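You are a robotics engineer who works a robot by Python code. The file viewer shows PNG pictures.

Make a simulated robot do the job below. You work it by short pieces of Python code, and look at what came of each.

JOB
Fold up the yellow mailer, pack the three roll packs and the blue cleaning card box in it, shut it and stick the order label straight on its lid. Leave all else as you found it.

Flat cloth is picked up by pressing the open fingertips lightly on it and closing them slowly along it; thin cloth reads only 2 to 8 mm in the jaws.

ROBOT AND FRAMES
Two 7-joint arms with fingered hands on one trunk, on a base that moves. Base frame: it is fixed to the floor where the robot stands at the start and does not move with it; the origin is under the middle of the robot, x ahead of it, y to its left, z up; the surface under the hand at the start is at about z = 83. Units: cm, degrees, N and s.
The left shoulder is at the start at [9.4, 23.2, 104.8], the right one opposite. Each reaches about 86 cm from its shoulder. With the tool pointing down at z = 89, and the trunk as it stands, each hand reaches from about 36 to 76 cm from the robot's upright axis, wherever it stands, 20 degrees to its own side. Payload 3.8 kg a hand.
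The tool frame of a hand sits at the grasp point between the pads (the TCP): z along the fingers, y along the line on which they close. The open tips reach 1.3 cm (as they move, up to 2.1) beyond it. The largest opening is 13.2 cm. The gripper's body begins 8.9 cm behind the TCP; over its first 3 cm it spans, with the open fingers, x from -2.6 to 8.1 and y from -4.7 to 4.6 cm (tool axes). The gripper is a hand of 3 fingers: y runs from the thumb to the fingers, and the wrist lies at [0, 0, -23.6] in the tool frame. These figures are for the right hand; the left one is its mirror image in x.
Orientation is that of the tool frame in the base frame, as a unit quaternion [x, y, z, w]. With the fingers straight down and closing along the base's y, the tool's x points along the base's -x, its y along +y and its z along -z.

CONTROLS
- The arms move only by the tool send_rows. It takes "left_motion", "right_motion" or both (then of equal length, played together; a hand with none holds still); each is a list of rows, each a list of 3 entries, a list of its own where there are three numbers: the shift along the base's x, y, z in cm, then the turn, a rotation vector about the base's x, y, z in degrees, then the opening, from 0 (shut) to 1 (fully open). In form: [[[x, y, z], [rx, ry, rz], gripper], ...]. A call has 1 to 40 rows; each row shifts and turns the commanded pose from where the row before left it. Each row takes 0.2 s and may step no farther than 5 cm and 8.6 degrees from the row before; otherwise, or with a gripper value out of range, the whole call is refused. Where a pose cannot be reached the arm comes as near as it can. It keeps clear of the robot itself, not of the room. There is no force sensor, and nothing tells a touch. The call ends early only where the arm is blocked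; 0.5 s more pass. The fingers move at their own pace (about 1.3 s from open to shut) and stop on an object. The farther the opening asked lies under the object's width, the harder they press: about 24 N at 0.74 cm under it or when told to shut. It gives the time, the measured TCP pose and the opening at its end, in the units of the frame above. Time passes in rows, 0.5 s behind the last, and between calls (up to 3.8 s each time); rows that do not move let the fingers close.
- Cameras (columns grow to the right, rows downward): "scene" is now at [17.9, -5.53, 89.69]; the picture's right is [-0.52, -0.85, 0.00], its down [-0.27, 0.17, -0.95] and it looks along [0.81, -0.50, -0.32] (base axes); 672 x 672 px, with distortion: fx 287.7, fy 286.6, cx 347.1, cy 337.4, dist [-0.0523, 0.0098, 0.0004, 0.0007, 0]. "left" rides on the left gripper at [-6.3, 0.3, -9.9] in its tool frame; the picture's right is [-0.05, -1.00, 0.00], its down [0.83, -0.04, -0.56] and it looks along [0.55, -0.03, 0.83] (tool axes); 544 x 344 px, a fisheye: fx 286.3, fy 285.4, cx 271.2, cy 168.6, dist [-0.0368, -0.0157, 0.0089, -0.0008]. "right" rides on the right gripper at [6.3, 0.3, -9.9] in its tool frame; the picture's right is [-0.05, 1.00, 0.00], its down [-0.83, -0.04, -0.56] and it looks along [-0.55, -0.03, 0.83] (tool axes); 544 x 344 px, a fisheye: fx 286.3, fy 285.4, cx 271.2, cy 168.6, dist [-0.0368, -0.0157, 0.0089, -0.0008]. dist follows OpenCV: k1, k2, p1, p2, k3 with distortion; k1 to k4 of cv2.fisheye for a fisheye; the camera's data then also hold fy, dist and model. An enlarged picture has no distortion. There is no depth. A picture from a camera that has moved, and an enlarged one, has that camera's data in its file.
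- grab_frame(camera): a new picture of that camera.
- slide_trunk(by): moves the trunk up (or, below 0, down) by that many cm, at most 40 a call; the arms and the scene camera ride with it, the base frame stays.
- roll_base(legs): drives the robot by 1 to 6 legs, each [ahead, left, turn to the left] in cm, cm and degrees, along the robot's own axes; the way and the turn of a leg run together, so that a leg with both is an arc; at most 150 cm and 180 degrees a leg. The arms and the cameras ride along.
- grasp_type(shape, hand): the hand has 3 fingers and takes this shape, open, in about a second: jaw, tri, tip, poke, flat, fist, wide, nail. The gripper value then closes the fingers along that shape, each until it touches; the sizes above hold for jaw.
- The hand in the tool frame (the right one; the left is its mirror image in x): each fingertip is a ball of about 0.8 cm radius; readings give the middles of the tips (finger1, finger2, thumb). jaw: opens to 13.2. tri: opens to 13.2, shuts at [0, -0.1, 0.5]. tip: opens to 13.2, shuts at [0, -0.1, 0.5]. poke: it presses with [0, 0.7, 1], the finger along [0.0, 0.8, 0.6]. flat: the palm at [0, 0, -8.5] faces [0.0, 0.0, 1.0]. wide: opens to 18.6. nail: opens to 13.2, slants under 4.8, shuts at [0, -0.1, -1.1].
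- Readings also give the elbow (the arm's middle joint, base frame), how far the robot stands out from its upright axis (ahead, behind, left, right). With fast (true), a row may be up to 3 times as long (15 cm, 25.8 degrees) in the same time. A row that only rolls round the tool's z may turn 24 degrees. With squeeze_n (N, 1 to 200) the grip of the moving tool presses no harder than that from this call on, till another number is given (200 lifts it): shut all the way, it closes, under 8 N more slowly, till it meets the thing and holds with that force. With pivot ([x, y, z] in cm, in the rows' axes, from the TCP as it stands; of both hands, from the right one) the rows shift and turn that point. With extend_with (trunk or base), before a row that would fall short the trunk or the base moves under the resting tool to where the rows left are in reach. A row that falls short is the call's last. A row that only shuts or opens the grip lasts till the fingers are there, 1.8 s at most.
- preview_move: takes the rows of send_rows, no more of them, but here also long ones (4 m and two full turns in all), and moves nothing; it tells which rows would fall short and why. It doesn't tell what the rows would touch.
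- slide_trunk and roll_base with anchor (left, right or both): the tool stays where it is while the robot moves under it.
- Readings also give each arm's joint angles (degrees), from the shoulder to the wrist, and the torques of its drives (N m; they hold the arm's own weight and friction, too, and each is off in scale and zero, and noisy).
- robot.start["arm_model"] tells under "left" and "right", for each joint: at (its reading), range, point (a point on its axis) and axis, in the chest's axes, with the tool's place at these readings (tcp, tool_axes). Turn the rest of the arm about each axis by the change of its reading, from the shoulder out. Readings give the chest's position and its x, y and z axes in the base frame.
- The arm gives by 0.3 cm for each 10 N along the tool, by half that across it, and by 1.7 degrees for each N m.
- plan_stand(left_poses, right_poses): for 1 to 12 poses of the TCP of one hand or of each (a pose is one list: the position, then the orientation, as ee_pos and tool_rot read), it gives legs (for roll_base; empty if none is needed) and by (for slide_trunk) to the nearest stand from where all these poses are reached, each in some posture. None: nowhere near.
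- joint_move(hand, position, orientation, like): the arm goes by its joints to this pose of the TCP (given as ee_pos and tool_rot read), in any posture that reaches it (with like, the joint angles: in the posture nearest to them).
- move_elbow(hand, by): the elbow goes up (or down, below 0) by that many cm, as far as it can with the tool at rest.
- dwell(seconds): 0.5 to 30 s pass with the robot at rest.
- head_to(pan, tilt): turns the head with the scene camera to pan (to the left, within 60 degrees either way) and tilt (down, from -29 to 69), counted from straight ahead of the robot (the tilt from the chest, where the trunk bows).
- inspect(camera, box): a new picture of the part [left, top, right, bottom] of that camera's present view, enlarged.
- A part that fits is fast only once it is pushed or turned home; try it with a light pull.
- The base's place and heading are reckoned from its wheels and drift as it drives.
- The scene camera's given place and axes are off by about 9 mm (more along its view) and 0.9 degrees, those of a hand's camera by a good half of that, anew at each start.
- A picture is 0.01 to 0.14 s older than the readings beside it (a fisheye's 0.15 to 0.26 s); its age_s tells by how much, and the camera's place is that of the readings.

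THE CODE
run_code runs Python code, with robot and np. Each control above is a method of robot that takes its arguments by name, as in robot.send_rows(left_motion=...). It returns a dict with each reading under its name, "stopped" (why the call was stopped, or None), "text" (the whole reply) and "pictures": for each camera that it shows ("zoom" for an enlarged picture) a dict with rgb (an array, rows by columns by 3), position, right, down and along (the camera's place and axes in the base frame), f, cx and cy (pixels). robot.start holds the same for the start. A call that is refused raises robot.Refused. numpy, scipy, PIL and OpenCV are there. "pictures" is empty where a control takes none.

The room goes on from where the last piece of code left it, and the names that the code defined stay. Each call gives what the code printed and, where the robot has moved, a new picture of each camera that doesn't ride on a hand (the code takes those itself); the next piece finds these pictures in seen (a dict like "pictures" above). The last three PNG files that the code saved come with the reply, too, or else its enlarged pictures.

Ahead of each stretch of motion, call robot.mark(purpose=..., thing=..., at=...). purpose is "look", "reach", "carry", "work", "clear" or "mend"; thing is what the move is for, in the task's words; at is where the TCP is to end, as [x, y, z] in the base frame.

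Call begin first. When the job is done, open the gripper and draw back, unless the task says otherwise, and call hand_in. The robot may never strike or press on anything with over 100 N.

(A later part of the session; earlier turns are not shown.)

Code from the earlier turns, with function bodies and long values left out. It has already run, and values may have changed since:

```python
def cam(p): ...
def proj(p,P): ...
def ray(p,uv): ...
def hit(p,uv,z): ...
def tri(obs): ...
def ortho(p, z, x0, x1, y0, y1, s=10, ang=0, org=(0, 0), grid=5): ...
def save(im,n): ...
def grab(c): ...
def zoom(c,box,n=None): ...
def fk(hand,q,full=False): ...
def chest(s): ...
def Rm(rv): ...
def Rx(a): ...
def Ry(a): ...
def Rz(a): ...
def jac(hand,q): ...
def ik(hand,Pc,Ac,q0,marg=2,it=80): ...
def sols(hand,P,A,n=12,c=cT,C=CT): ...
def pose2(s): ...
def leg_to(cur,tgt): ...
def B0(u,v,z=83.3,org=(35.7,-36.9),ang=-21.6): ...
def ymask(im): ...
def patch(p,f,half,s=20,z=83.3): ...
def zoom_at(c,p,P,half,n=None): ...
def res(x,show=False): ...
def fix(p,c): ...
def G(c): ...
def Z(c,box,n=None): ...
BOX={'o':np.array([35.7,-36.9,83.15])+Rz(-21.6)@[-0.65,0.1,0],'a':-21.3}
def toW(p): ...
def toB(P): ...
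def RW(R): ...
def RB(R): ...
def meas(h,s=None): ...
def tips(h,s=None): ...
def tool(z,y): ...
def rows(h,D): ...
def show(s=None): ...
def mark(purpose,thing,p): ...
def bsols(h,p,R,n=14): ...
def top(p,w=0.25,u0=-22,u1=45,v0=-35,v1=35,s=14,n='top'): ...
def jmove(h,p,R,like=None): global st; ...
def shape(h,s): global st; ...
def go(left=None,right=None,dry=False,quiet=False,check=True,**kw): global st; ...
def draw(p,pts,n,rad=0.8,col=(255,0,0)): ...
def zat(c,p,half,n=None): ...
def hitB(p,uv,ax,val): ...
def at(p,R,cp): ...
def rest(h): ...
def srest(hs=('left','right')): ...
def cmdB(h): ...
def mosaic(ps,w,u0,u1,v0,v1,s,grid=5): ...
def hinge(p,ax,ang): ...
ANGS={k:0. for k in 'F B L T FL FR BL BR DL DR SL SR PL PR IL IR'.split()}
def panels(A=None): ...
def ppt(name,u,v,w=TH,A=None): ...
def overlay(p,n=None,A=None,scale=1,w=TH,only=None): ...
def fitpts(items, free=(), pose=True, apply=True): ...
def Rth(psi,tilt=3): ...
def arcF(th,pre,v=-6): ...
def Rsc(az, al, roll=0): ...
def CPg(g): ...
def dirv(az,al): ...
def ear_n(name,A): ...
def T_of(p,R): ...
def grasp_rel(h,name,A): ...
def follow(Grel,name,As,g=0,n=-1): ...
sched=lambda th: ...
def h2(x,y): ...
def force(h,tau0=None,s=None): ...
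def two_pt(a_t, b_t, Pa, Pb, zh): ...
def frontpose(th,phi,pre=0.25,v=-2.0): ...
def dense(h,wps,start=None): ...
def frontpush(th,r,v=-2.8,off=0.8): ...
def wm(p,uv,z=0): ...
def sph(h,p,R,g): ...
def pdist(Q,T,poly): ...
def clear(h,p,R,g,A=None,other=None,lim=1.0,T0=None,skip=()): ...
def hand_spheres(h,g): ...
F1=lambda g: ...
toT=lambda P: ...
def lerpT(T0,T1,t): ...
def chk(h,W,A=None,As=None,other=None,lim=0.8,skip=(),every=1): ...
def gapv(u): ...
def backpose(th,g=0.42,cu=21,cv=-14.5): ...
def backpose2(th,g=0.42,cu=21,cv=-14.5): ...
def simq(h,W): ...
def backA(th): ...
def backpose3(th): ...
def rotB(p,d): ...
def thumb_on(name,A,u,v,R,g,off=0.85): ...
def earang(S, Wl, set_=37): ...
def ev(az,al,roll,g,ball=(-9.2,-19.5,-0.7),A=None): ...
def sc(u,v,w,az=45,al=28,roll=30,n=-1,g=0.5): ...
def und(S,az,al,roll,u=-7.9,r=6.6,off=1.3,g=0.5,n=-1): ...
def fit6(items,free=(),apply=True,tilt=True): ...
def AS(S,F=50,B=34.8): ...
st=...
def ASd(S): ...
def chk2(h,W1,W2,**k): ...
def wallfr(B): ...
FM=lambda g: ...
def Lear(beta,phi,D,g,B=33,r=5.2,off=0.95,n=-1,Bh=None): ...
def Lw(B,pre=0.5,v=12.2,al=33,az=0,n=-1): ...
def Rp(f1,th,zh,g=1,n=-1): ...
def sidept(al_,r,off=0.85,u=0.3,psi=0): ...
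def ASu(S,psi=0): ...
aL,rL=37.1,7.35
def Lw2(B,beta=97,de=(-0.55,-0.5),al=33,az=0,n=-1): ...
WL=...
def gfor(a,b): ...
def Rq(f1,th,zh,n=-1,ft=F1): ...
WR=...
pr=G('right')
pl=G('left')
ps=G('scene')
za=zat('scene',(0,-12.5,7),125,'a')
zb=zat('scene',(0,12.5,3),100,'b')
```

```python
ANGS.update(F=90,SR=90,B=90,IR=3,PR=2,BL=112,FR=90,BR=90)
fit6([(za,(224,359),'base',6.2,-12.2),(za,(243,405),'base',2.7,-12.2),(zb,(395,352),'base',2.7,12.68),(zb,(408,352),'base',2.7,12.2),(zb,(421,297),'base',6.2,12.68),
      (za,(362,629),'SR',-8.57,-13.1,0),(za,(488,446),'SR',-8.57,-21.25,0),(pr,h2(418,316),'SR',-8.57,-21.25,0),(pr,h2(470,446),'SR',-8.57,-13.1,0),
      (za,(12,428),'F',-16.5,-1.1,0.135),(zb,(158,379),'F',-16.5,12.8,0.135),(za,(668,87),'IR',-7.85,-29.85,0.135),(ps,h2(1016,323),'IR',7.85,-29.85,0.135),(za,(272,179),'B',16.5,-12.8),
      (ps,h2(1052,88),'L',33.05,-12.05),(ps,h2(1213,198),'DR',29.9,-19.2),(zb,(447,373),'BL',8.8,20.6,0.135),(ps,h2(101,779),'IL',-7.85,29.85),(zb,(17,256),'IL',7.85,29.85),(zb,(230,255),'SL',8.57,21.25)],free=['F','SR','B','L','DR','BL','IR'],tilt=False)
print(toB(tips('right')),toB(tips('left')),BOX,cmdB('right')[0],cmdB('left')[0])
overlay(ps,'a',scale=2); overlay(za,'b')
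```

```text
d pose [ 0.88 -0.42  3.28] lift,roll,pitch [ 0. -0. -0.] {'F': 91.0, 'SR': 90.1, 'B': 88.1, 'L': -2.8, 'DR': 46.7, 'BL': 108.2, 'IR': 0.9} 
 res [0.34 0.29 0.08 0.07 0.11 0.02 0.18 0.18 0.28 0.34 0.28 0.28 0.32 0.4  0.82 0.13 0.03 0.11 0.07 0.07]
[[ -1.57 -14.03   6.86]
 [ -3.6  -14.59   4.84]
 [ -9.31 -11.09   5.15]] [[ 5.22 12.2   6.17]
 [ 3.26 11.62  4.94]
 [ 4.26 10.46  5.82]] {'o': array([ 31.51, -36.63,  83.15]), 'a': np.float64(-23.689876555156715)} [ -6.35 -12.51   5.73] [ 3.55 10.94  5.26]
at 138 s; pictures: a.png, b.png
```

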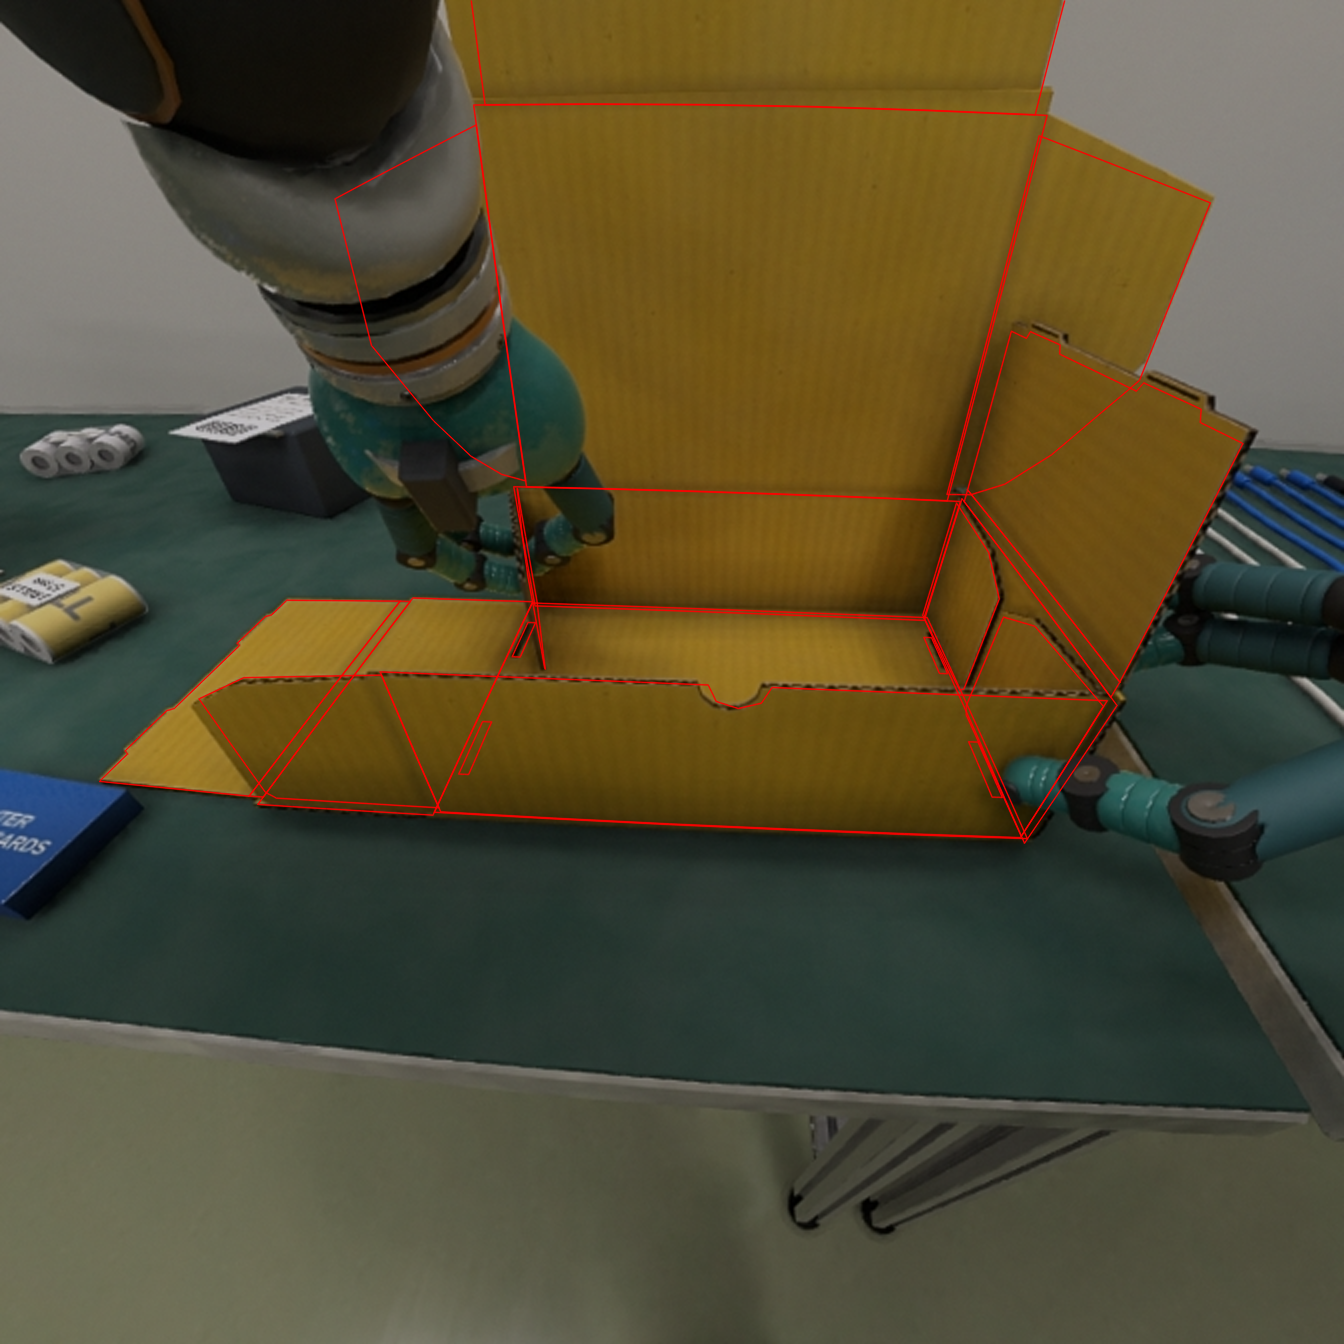

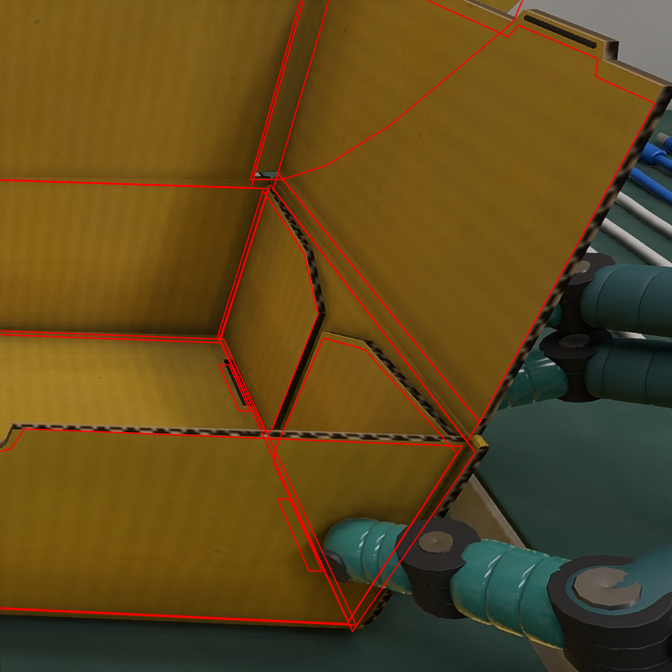

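```python
ANGS.update(DR=20,B=89,L=-1,PR=1,IR=1,SR=90)
def inner(al_,psi,side='R'):
    A={'S'+side:al_,'P'+side:psi/2,'I'+side:psi/2}; s=-1 if side=='R' else 1
    c=ppt('I'+side,0,s*21.95,0.135,A); t=ppt('I'+side,0,s*22.95,0.135,A)-c; n=ppt('I'+side,0,s*21.95,-0.865,A)-c
    return c,t,n,A
def wrap_pose(psi,l,T,g,tl,al_=90,az=88):
    c,t,n,A=inner(al_,psi); off=0.935; T=np.array(T,float); L=1.7+13.2*g
    for it in range(6):
        m=c+l*t+off*n; m[0]=T[0]+np.sqrt(L*L-(m[1]-T[1])**2-(m[2]-T[2])**2)
        p,R=two_pt(CPg(g),FM(g),T,m,dirv(az,tl))
        d=min((p+R@(np.array(FM(g))+[e,0,0])-c)@n for e in(1.2,-1.2)); off+=0.935-d
    return p,R,A
plan=[(2,-1.9,(-9.7,-11.0,5.1),0.62,55),(6,-0.4,(-9.9,-11.0,5.1),0.78,55),(16,1.3,(-9.9,-11.0,5.0),0.92,53),(32,2.7,(-9.8,-11.0,5.0),1,48),(50,3.8,(-9.7,-11,5.0),1,41),(68,4.5,(-9.7,-11,5.0),1,34),(86,5.1,(-9.7,-11,5.0),1,27),(102,5.7,(-9.7,-11,5.0),1,20),(116,6.3,(-9.7,-11,5.0),1,13)]
WR=[(None,None,1,-1)]
for psi,l,T,g,tl in plan:
    p,R,A=wrap_pose(psi,l,T,g,tl); WR.append((p,R,1,-1))
    print(psi,'f1',p+R@F1(g),'f2',p+R@(F1(g)*np.array([-1,1,1])),clear('right',p,R,g,{**A,'F':87},lim=1.0,other=(*cmdB('left'),0)))
print(len(dense('right',WR)))
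for q,el,e in simq('right',WR)[::2]: print(q.round(),el.round(),round(e,2))
go(right=WR,dry=True)
```

```text
2 f1 [ -0.72 -13.94   8.24] f2 [ -0.81 -15.34   6.24] {'F': ('thtip', 0.03), 'FR': ('f1tip', 0.82), 'SR': ('f1tip', 0.02), 'PR': ('f1tip', 0.03), 'IR': ('f1tip', 0.4)}
6 f1 [  0.83 -13.81   9.84] f2 [  1.06 -15.21   7.85] {'F': ('thtip', 0.23), 'SR': ('f1tip', 0.79), 'PR': ('f1tip', 0.23), 'IR': ('f1tip', -0.0)}
16 f1 [  2.12 -13.13  11.65] f2 [  2.66 -14.58   9.76] {'F': ('thtip', 0.24), 'FR': ('thd', 0.87), 'PR': ('f2tip', 0.87), 'IR': ('f1tip', 0.0)}
32 f1 [  2.94 -11.56  12.81] f2 [  3.68 -13.13  11.1 ] {'F': ('thtip', 0.14), 'FR': ('thd', 0.49), 'SR': ('thd', 0.67), 'IR': ('f1tip', -0.0)}
50 f1 [ 2.89 -9.54 12.92] f2 [  3.79 -11.26  11.45] {'F': ('thtip', 0.04), 'FR': ('thd', 0.27), 'SR': ('thd', 0.49), 'IR': ('f2tip', 0.0)}
68 f1 [ 2.95 -7.93 12.34] f2 [ 3.9  -9.81 11.1 ] {'F': ('thd', 0.02), 'FR': ('thd', 0.2), 'SR': ('thd', 0.46), 'PR': ('thm', 0.99), 'IR': ('f2tip', 0.0)}
86 f1 [ 3.19 -6.52 11.11] f2 [ 4.13 -8.54 10.11] {'F': ('thd', -0.13), 'FR': ('thm', 0.01), 'SR': ('thm', 0.31), 'PR': ('thm', 0.69), 'IR': ('f2tip', 0.0)}
102 f1 [ 3.45 -5.5   9.51] f2 [ 4.38 -7.63  8.75] {'F': ('thm', -0.37), 'FR': ('thm', -0.01), 'SR': ('thm', 0.31), 'PR': ('thm', 0.39), 'IR': ('f2tip', 0.0)}
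116 f1 [ 3.68 -4.92  7.72] f2 [ 4.57 -7.14  7.21] {'F': ('thm', -0.59), 'FR': ('thm', 0.25), 'SR': ('thm', 0.53), 'PR': ('thm', 0.35), 'IR': ('f2tip', 0.0)}
14
[  5.  56. -19. 133.  65. -44.  67.] [-37. -51.  16.] 0.0
[  7.  60. -20. 130.  73. -36.  48.] [-36. -52.  18.] 0.0
[ 16.  63. -24. 129.  76. -40.  38.] [-32. -52.  20.] 0.0
[ 24.  63. -27. 129.  72. -49.  41.] [-29. -51.  20.] 0.0
[ 37.  60. -34. 129.  69. -64.  47.] [-24. -49.  21.] 0.0
[ 46.  56. -40. 126.  69. -74.  50.] [-20. -46.  22.] 0.0
[ 53.  52. -45. 121.  70. -84.  53.] [-17. -44.  23.] 0.0
14 rows; every row is in reach
at 138 s; pictures: scene
```

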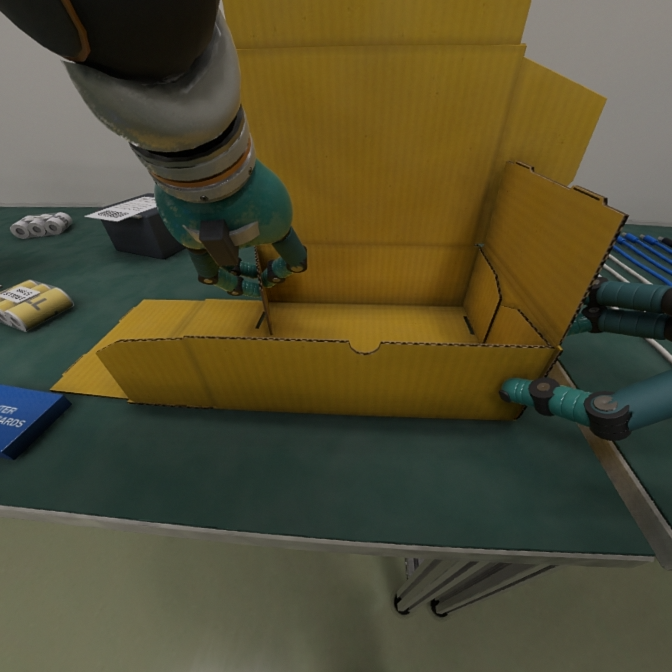

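```python
plan=[(2,-1.9,(-9.7,-11.0,5.1),0.75,55),(6,-0.4,(-9.8,-11.0,5.1),0.95,55),(16,1.3,(-9.8,-11.0,5.0),1,53),(32,2.7,(-9.8,-11.0,4.9),1,48),(52,3.8,(-9.75,-11,4.9),1,41)]
WR=[(None,None,1,-1)]
for psi,l,T,g,tl in plan:
    p,R,A=wrap_pose(psi,l,T,g,tl); WR.append((p,R,1,-1))
print(len(dense('right',WR)))
mark('work','right inner wall of the yellow mailer',WR[-1][0])
go(right=WR)
ANGS.update(A); ANGS.update(F=87)
ps=G('scene'); pr=G('right'); overlay(ps,'a',scale=2); overlay(pr,'c',scale=2); za=zat('scene',(0,-12.5,8),125,'b')
```

```text
8
left tcp [ 4.03 11.01  5.77] err [0.48 0.07 0.51] rot err [ 0.26 -1.04  0.06] w 0.85 
  tips [[5.11, 12.23, 6.06], [3.06, 11.65, 4.83], [4.19, 10.42, 5.64]] 
  q [101.3, 43.9, -106.6, 117.8, -131.5, 68.1, 24.6] elbow [-11.45  34.65  41.39] 
  tau [10.87, -0.42, 4.19, 3.59, 0.7, -1.92, -0.16]
right tcp [ -3.2  -10.81   8.88] err [0.15 0.16 0.06] rot err [ 0.24 -0.82 -0.16] w 13.21 
  tips [[3.03, -9.25, 12.98], [3.77, -11.04, 11.56], [-9.52, -10.85, 4.77]] 
  q [23.1, 60.8, -25.9, 129.5, 70.9, -49.8, 39.7] elbow [-29.37 -50.76  19.34] 
  tau [7.23, 6.36, 4.26, 3.57, 0.6, 0.54, -0.31]
at 141 s; pictures: scene, a.png, c.png, b.png
```

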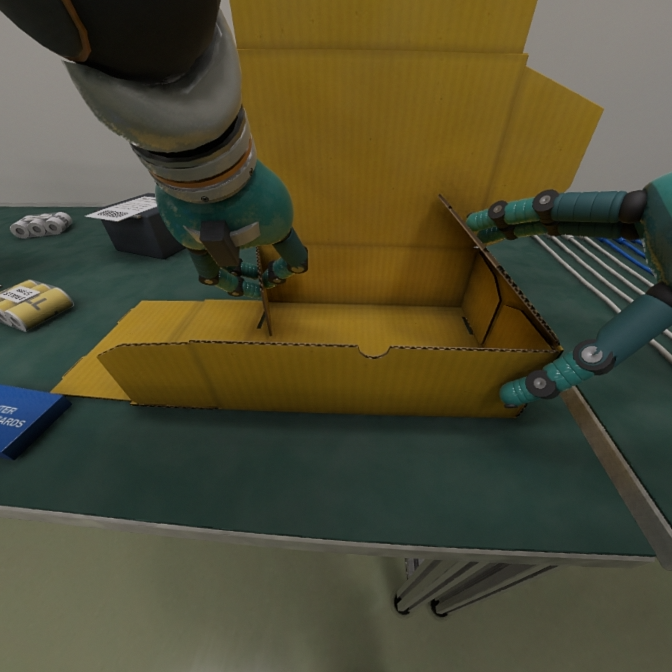

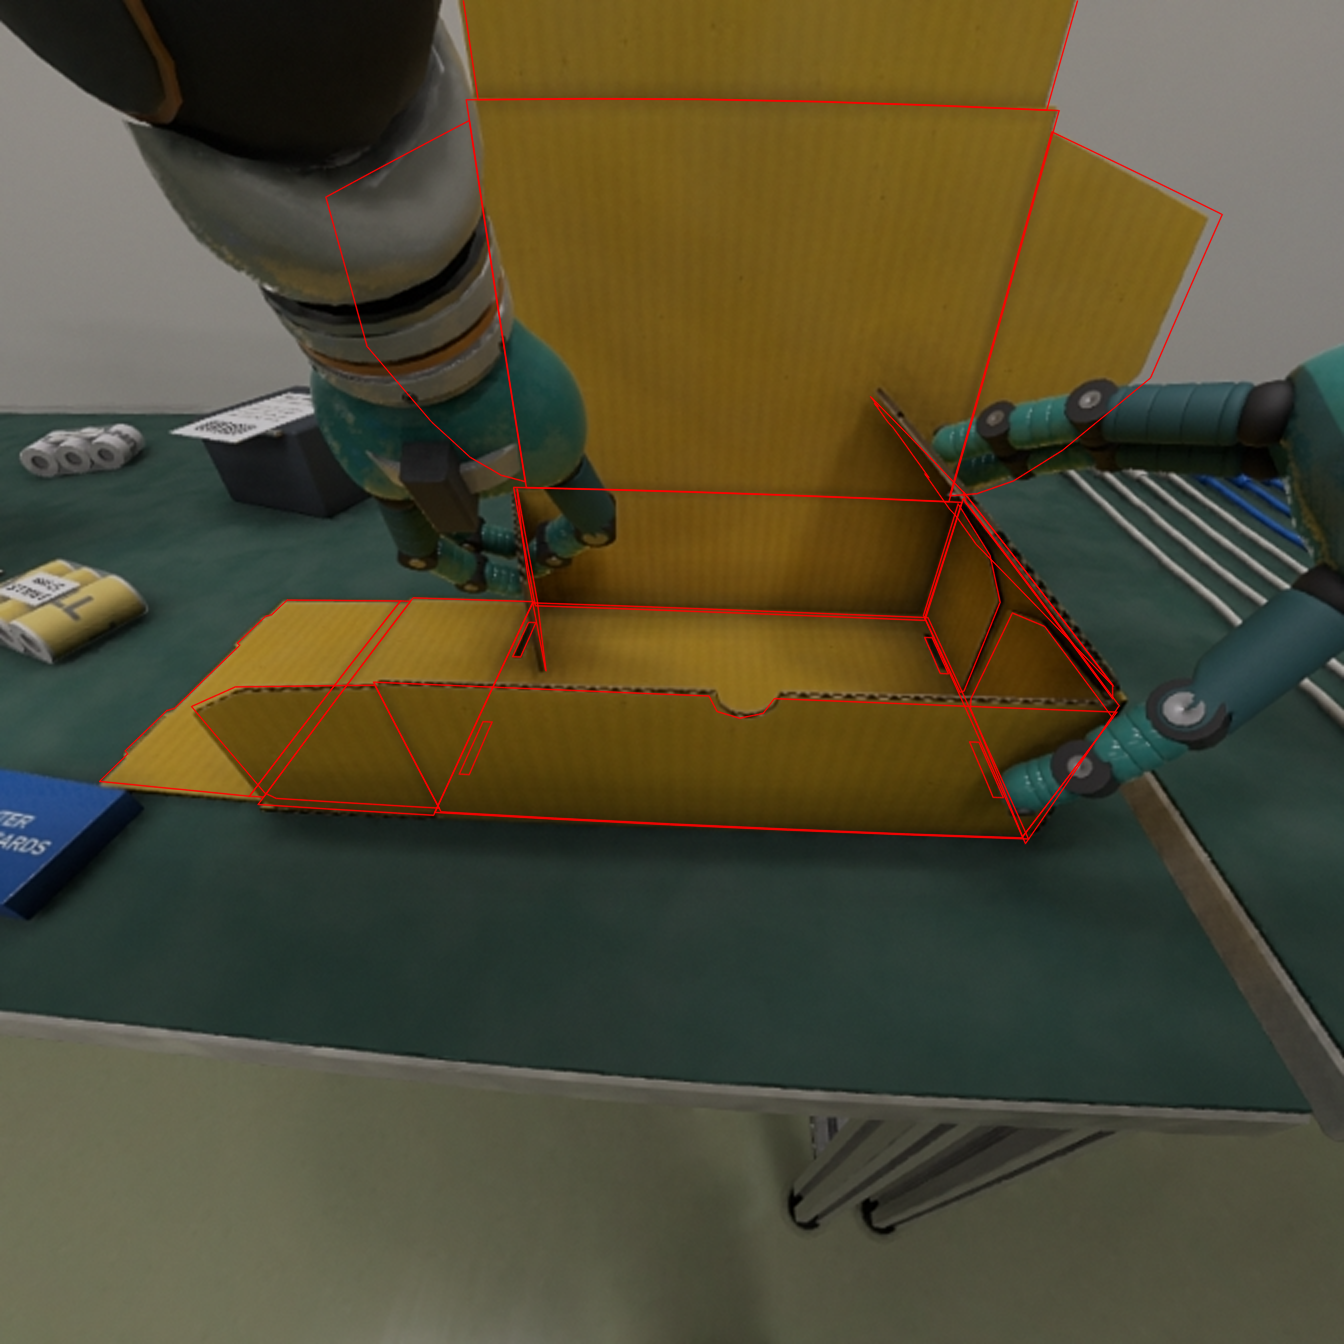

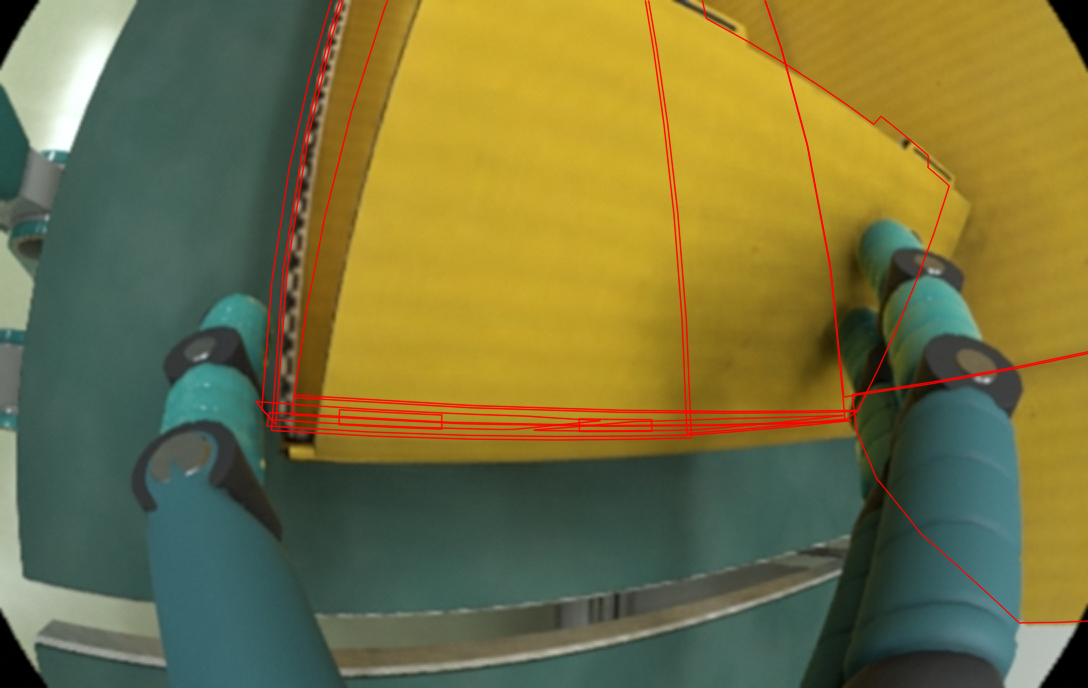

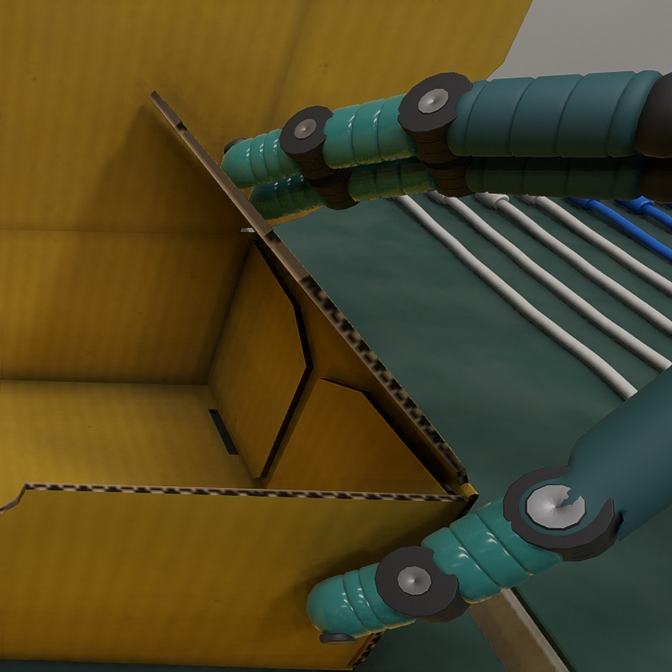

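```python
plan=[(68,4.5,(-9.8,-11,4.9),1,34),(86,5.1,(-9.9,-11,4.9),1,27),(102,5.6,(-10.1,-11,4.9),1,20),(116,6.0,(-10.25,-11,4.9),1,13)]
WR=[]
for psi,l,T,g,tl in plan:
    p,R,A=wrap_pose(psi,l,T,g,tl); WR.append((p,R,1,-2))
mark('work','right inner wall of the yellow mailer',WR[-1][0])
go(right=WR)
ANGS.update(A)
ps=G('scene'); pr=G('right'); overlay(ps,'a',scale=2); overlay(pr,'c',scale=2); za=zat('scene',(0,-12.5,8),125,'b')
```

```text
left tcp [ 4.07 10.99  5.66] err [0.52 0.05 0.4 ] rot err [ 0.09 -0.86  0.01] w 0.86 
  tips [[5.15, 12.22, 5.94], [3.1, 11.63, 4.72], [4.23, 10.4, 5.53]] 
  q [101.2, 43.9, -106.6, 117.9, -131.5, 68.1, 24.7] elbow [-11.45  34.65  41.39] 
  tau [11.74, 0.38, 4.94, 2.96, 0.06, -1.66, -0.16]
right tcp [-2.98 -8.73  6.69] err [ 0.33  0.01 -0.  ] rot err [ 0.15 -0.4   0.15] w 13.17 
  tips [[3.51, -5.12, 7.84], [4.41, -7.34, 7.23], [-9.89, -11.09, 4.79]] 
  q [54.5, 49.0, -45.5, 120.7, 68.7, -88.7, 54.7] elbow [-15.95 -42.3   22.54] 
  tau [10.86, 4.78, 4.5, 2.08, -0.09, 0.27, -0.11]
at 143 s; pictures: scene, a.png, c.png, b.png
```

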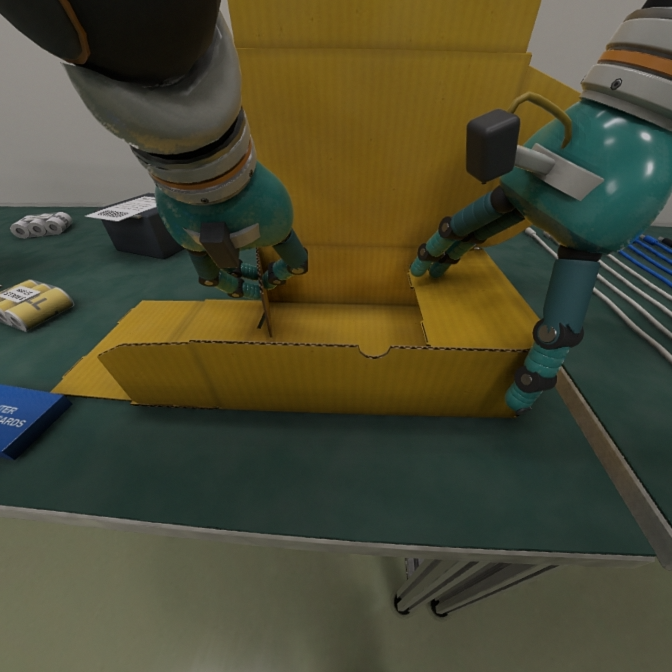

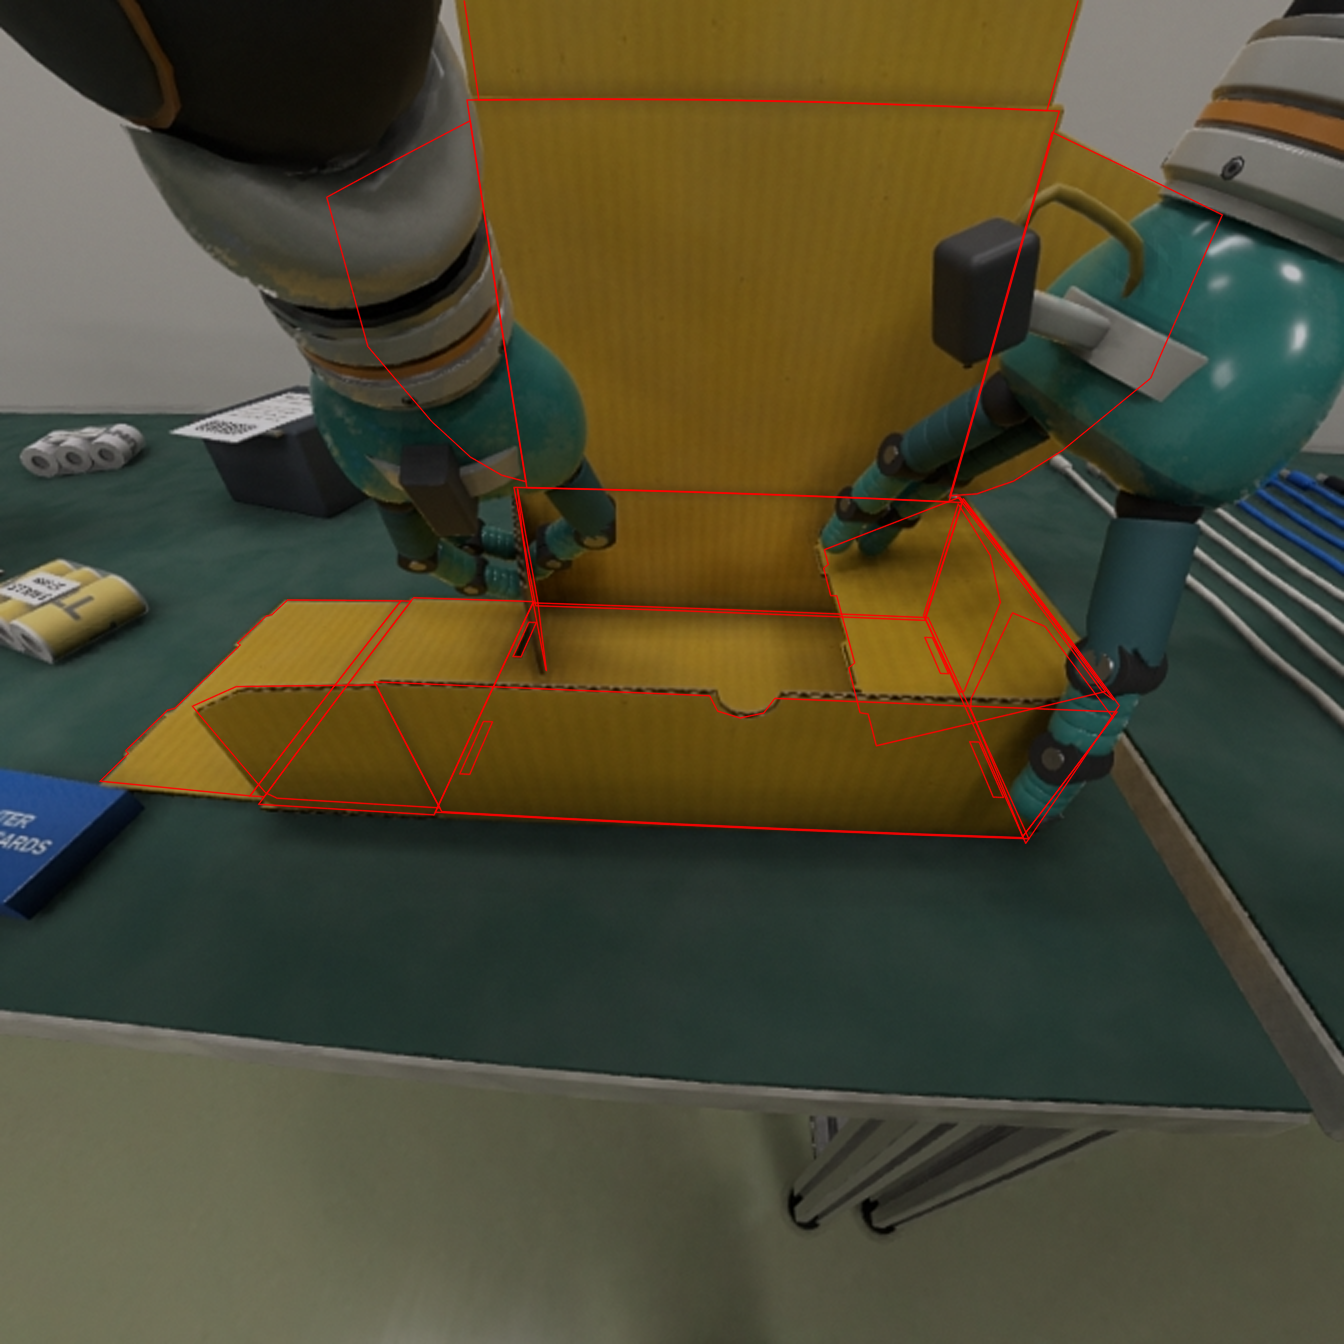

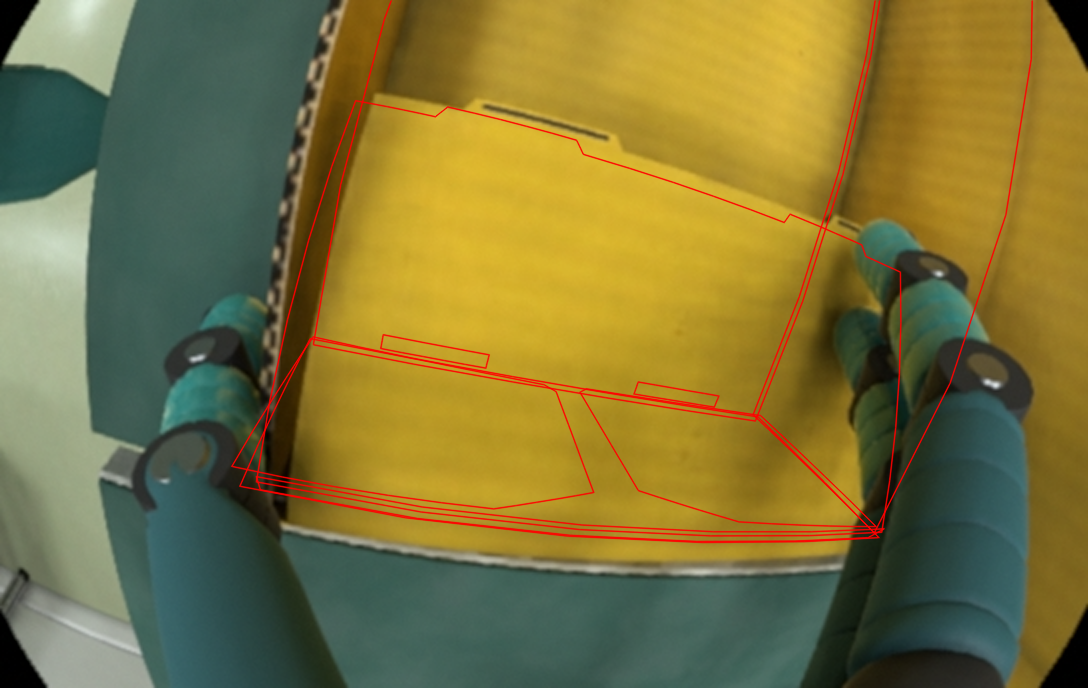

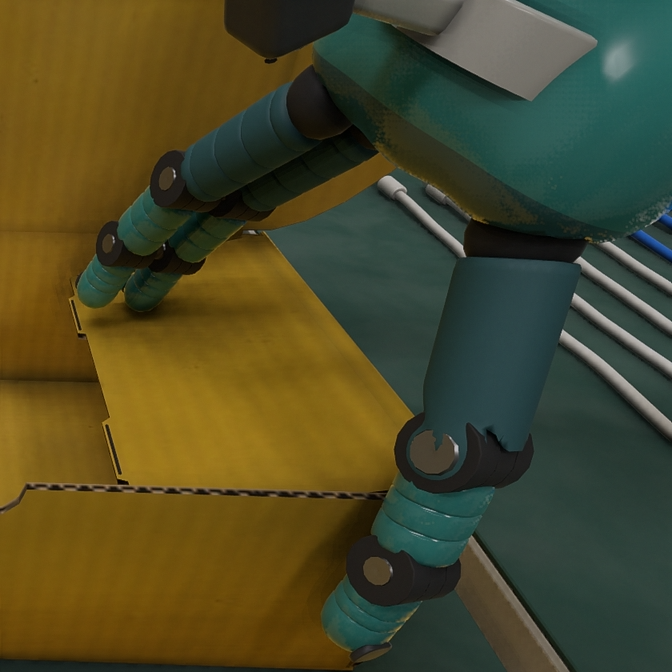

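```python
def wrap2(psi,l2,Tv,Tw,tl,F=87,al_=89.5,press=0):
    # finger2 at l2 along the inner wall; thumb (or its link) just touching the front wall
    Tu=-10.2; l=l2+1
    for it in range(8):
        p,R,A=wrap_pose(psi,l,(Tu,Tv,Tw),1,tl,al_); c,t,n,_=inner(al_,psi)
        f2=p+R@np.array([-1.2,7.4,0.5]); l+=l2-(f2-c)@t
        S_,n_=sph('right',p,R,1); T_,poly=panels({'F':F})['F']; k=[i for i,x in enumerate(n_) if x.startswith('th')]
        d=(pdist(S_[k,:3],T_,poly)-S_[k,3]).min(); Tu+=d+0.15
    return p-press*n,R,A
plan=[(116,4.9,-11,4.9,13),(132,5.2,-10.8,4.6,6),(148,5.5,-10.6,4.2,-1),(162,5.7,-10.4,3.8,-7),(174,5.8,-10.2,3.5,-11),(180,5.9,-10.1,3.4,-12)]
WR=[]
for psi,l2,Tv,Tw,tl in plan:
    p,R,A=wrap2(psi,l2,Tv,Tw,tl); WR.append((p,R,1,-2))
    print(psi,'th',p+R@CPg(1),'f1',p+R@F1(1),'f2',p+R@(F1(1)*np.array([-1,1,1])),clear('right',p,R,1,{**A,'F':87},lim=0.9,other=(*cmdB('left'),0)))
for q,el,e in simq('right',WR)[::2]: print(q.round(),el.round(),round(e,2))
go(right=WR[1:],dry=True)
```

```text
116 th [-10.05 -11.     4.9 ] f1 [ 3.48 -5.43  8.  ] f2 [ 4.29 -7.67  7.49] {'F': ('thm', -0.15), 'FR': ('thm', 0.44), 'SR': ('thm', 0.79), 'PR': ('thm', 0.72), 'IR': ('f2tip', 0.0)}
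132 th [-10.21 -10.8    4.6 ] f1 [ 3.73 -5.61  6.17] f2 [ 4.41 -7.94  5.93] {'F': ('thm', -0.15), 'IR': ('f2tip', 0.0)}
148 th [-10.54 -10.6    4.2 ] f1 [ 3.77 -6.29  4.41] f2 [ 4.28 -8.68  4.45] {'F': ('thm', -0.15), 'IR': ('f2tip', 0.0)}
162 th [-10.86 -10.4    3.8 ] f1 [ 3.75 -7.3   3.1 ] f2 [ 4.06 -9.71  3.39] {'F': ('thm', -0.15), 'IR': ('f2tip', 0.0)}
174 th [-11.07 -10.2    3.5 ] f1 [ 3.73 -8.42  2.31] f2 [  3.86 -10.81   2.77] {'F': ('thm', -0.15), 'IR': ('f2tip', 0.0)}
180 th [-11.32 -10.1    3.4 ] f1 [ 3.53 -9.02  2.  ] f2 [  3.55 -11.41   2.5 ] {'F': ('thm', -0.15), 'BR': ('f2tip', 0.48), 'SR': ('f2tip', 0.7), 'IR': ('f2tip', 0.0)}
[ 54.  49. -45. 121.  69. -89.  56.] [-16. -42.  23.] 0.0
[ 57.  47. -48. 119.  68. -92.  59.] [-15. -41.  23.] 0.0
[ 61.  43. -52. 115.  68. -99.  63.] [-13. -38.  23.] 0.0
[  63.   39.  -55.  110.   68. -105.   69.] [-12. -36.  23.] 0.0
[  65.   36.  -57.  106.   68. -109.   73.] [-11. -34.  23.] 0.0
[  65.   35.  -58.  104.   69. -111.   77.] [-11. -34.  23.] 0.0
10 rows; every row is in reach
at 143 s; pictures: scene
```

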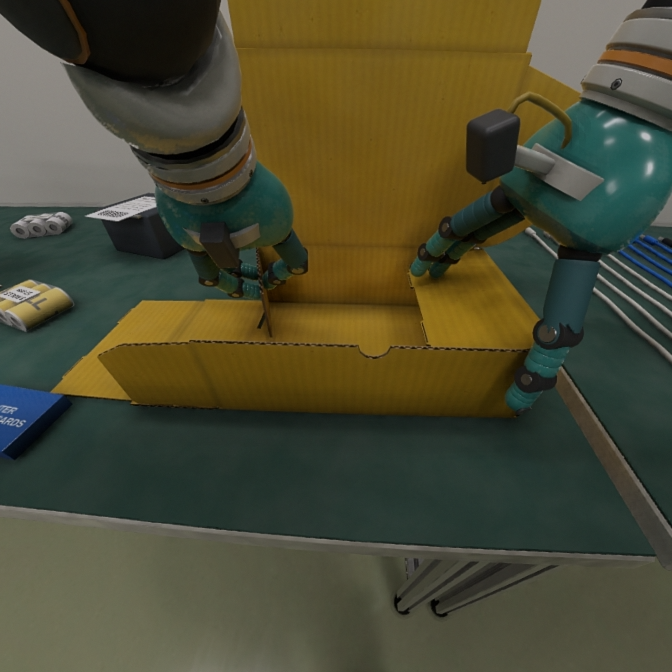

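```python
mark('work','right inner wall of the yellow mailer',WR[4][0])
go(right=WR[1:5])
print([l for l in st['text'].split('\n') if 'click' in l.lower()])
ANGS.update(inner(89.5,174)[3])
ps=G('scene'); pr=G('right'); overlay(pr,'c',scale=2); za=zat('scene',(0,-12.5,6),110,'a'); zb=zat('left',(0,-12.5,2),70,'b')
```

```text
left tcp [ 4.05 11.02  5.63] err [0.5  0.08 0.37] rot err [ 0.09 -0.86  0.01] w 0.86 
  tips [[5.14, 12.24, 5.91], [3.09, 11.66, 4.69], [4.21, 10.43, 5.5]] 
  q [102.5, 44.0, -107.4, 118.3, -131.2, 67.7, 25.3] elbow [-11.47  34.76  41.32] 
  tau [11.69, 0.36, 4.41, 3.56, 0.51, -1.45, -0.07]
right tcp [-3.32 -9.6   3.65] err [0.24 0.21 0.19] rot err [-0.01 -0.63  1.38] w 13.17 
  tips [[3.95, -8.02, 2.51], [4.34, -10.42, 3.05], [-10.83, -10.27, 3.6]] 
  q [75.2, 39.7, -69.5, 105.5, 76.1, -100.4, 78.5] elbow [ -9.49 -34.01  28.16] 
  tau [10.45, 5.63, 3.66, 0.05, -0.17, -0.37, 0.21]
[]
at 145 s; pictures: scene, c.png, a.png, b.png
```

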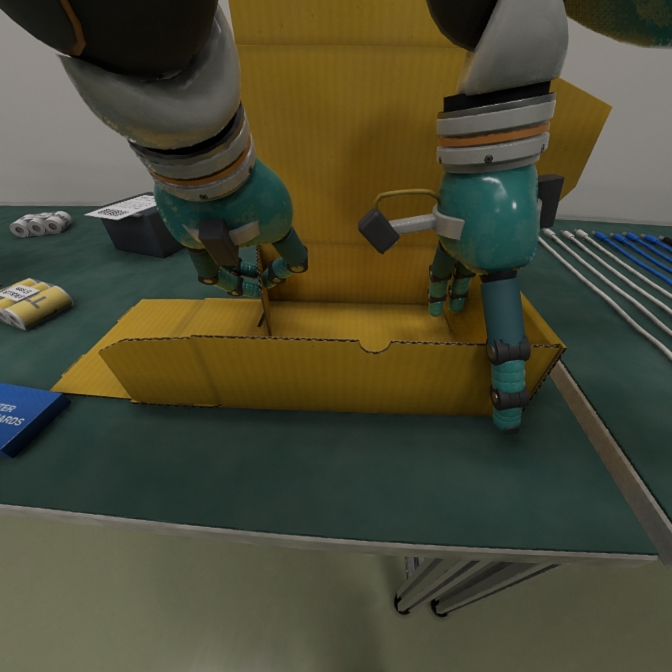

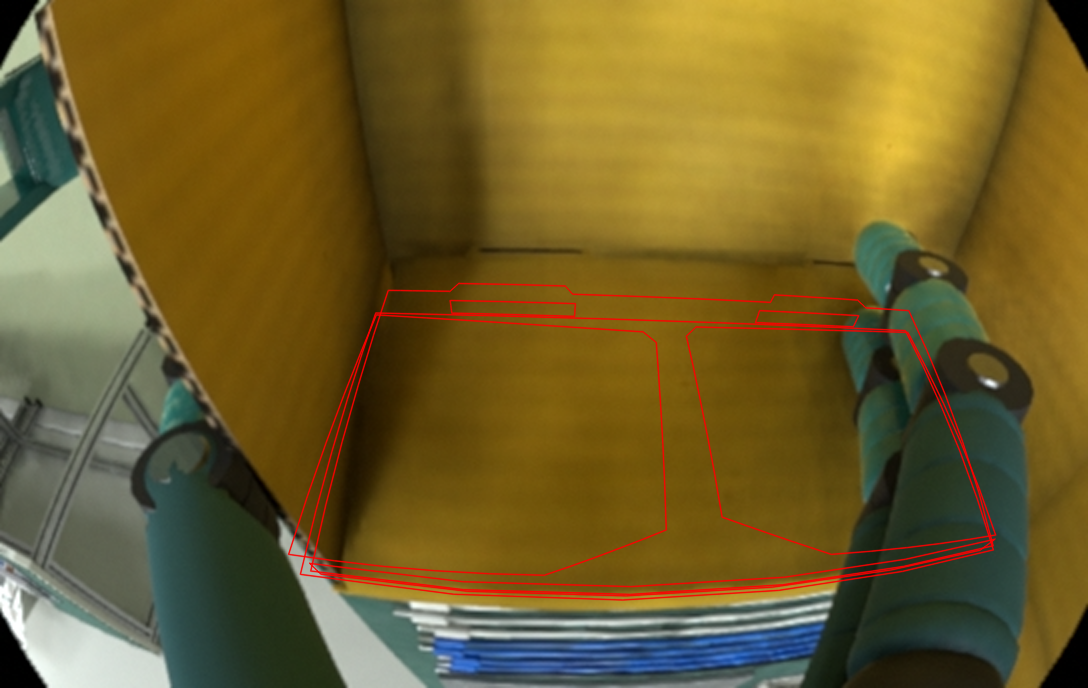

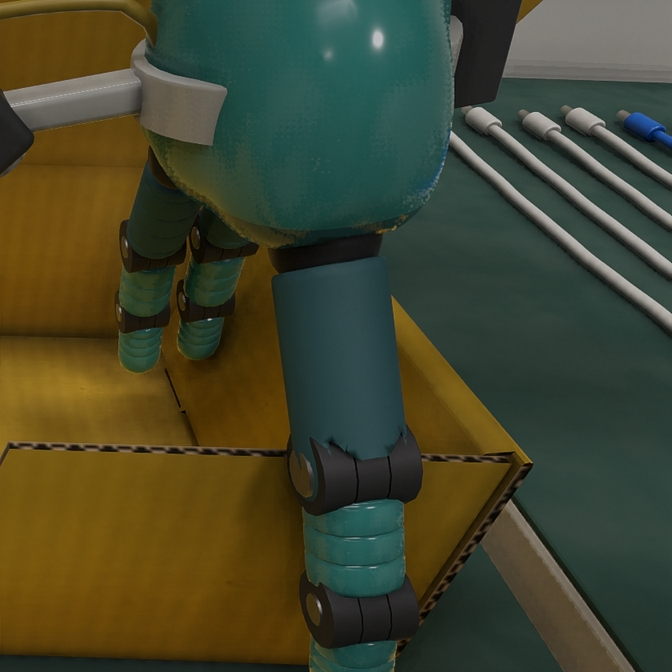

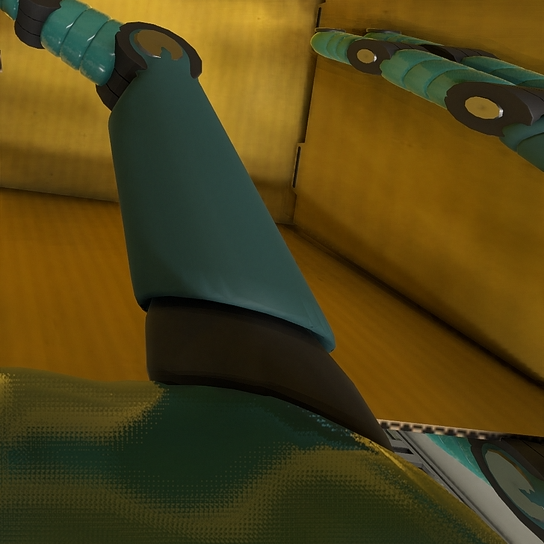

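```python
zc=zat('right',(-5,-11.5,0.3),60,'a'); zd=zat('scene',(-8.5,-13,5),60,'b'); ze=zat('scene',(4,-11.5,1),40,'c'); srest()
```

```text
left rest [ 3.7  10.92  5.63] err [ 0.14 -0.02  0.37] rot [-0.01 -0.87  0.08] tips [[4.78, 12.15, 5.91], [2.73, 11.56, 4.69], [3.86, 10.33, 5.5]]
right rest [-3.32 -9.72  3.74] err [0.24 0.1  0.28] rot [ 0.03 -0.59  1.41] tips [[3.94, -8.13, 2.6], [4.34, -10.53, 3.14], [-10.83, -10.39, 3.7]]
at 145 s; pictures: a.png, b.png, c.png
```

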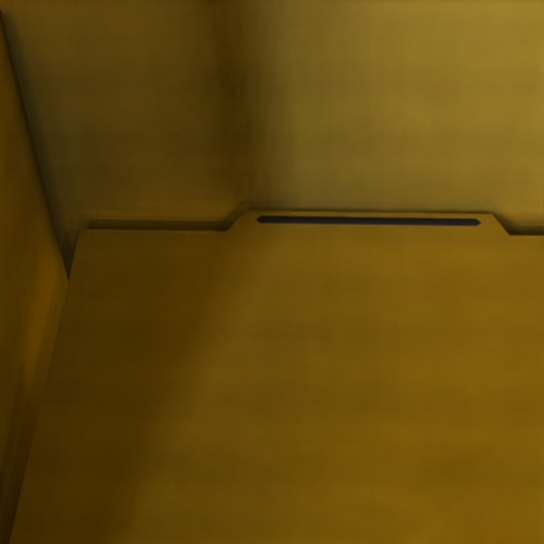

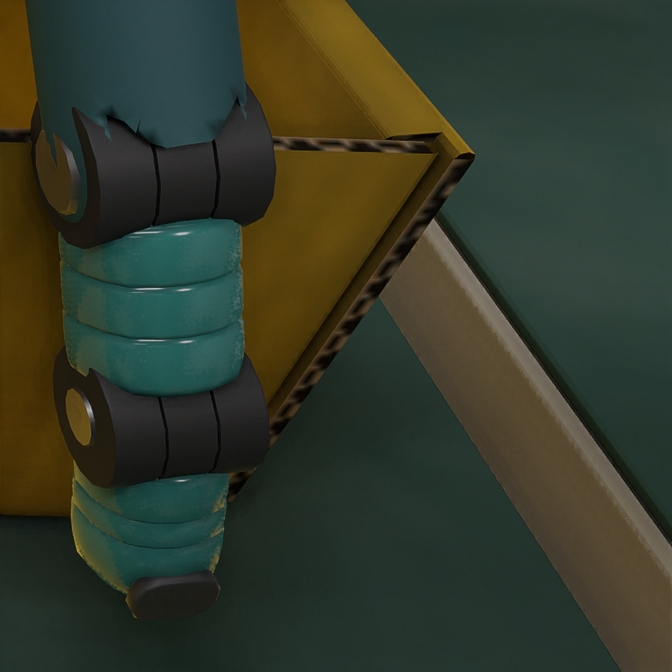

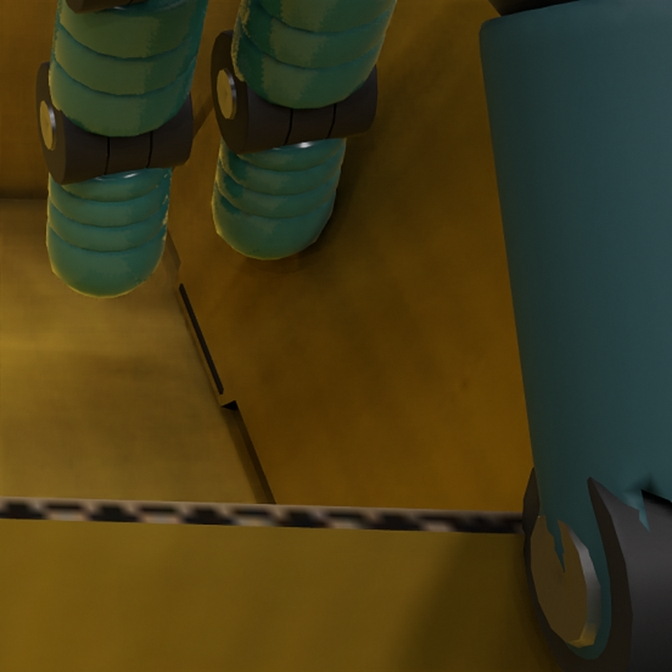

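```python
p,R,A=wrap2(180,5.9,-10.6,3.4,-12,press=0.35); p=p+[-0.2,0,0]
print(p+R@np.array([-1.2,7.4,0.5]),p+R@CPg(1))
mark('work','right inner wall of the yellow mailer',p)
go(right=[(p,R,1,-3)])
print([l for l in st['text'].split('\n') if 'click' in l.lower() or 'heard' in l.lower()], [k for k in st.keys() if k not in ('stopped','text','t','pictures') and not k.startswith(('left','right'))])
zc=zat('right',(-4,-12,0.3),75,'a'); zd=zat('scene',(-8.5,-13,5),60,'b'); ze=zat('scene',(4,-12,1),40,'c')
```

```text
[  3.42 -11.74   2.5 ] [-11.48 -10.95   3.4 ]
left tcp [ 3.89 10.84  5.69] err [ 0.34 -0.1   0.43] rot err [ 0.05 -0.76 -0.35] w 0.84 
  tips [[4.85, 11.83, 6.1], [2.93, 11.48, 4.75], [4.05, 10.25, 5.56]] 
  q [102.6, 44.0, -107.3, 118.4, -131.1, 67.5, 25.2] elbow [-11.47  34.76  41.32] 
  tau [12.23, 1.78, 3.58, 2.01, 0.26, -0.78, -0.06]
right tcp [ -3.76 -10.05   3.43] err [0.22 0.61 0.17] rot err [ 0.2  -0.72  1.6 ] w 13.04 
  tips [[3.51, -8.54, 2.19], [3.8, -10.82, 2.91], [-11.19, -10.57, 3.34]] 
  q [75.0, 40.1, -69.7, 105.9, 76.5, -101.1, 79.0] elbow [ -9.6  -34.25  27.92] 
  tau [10.48, 6.85, 3.0, -0.13, 0.26, -1.73, 0.45]
[] ['trunk travel left (down, up)', 'robot x, y, heading', 'stands out', 'chest position', 'chest axes', 'head pan, tilt']
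at 146 s; pictures: scene, a.png, b.png, c.png
```

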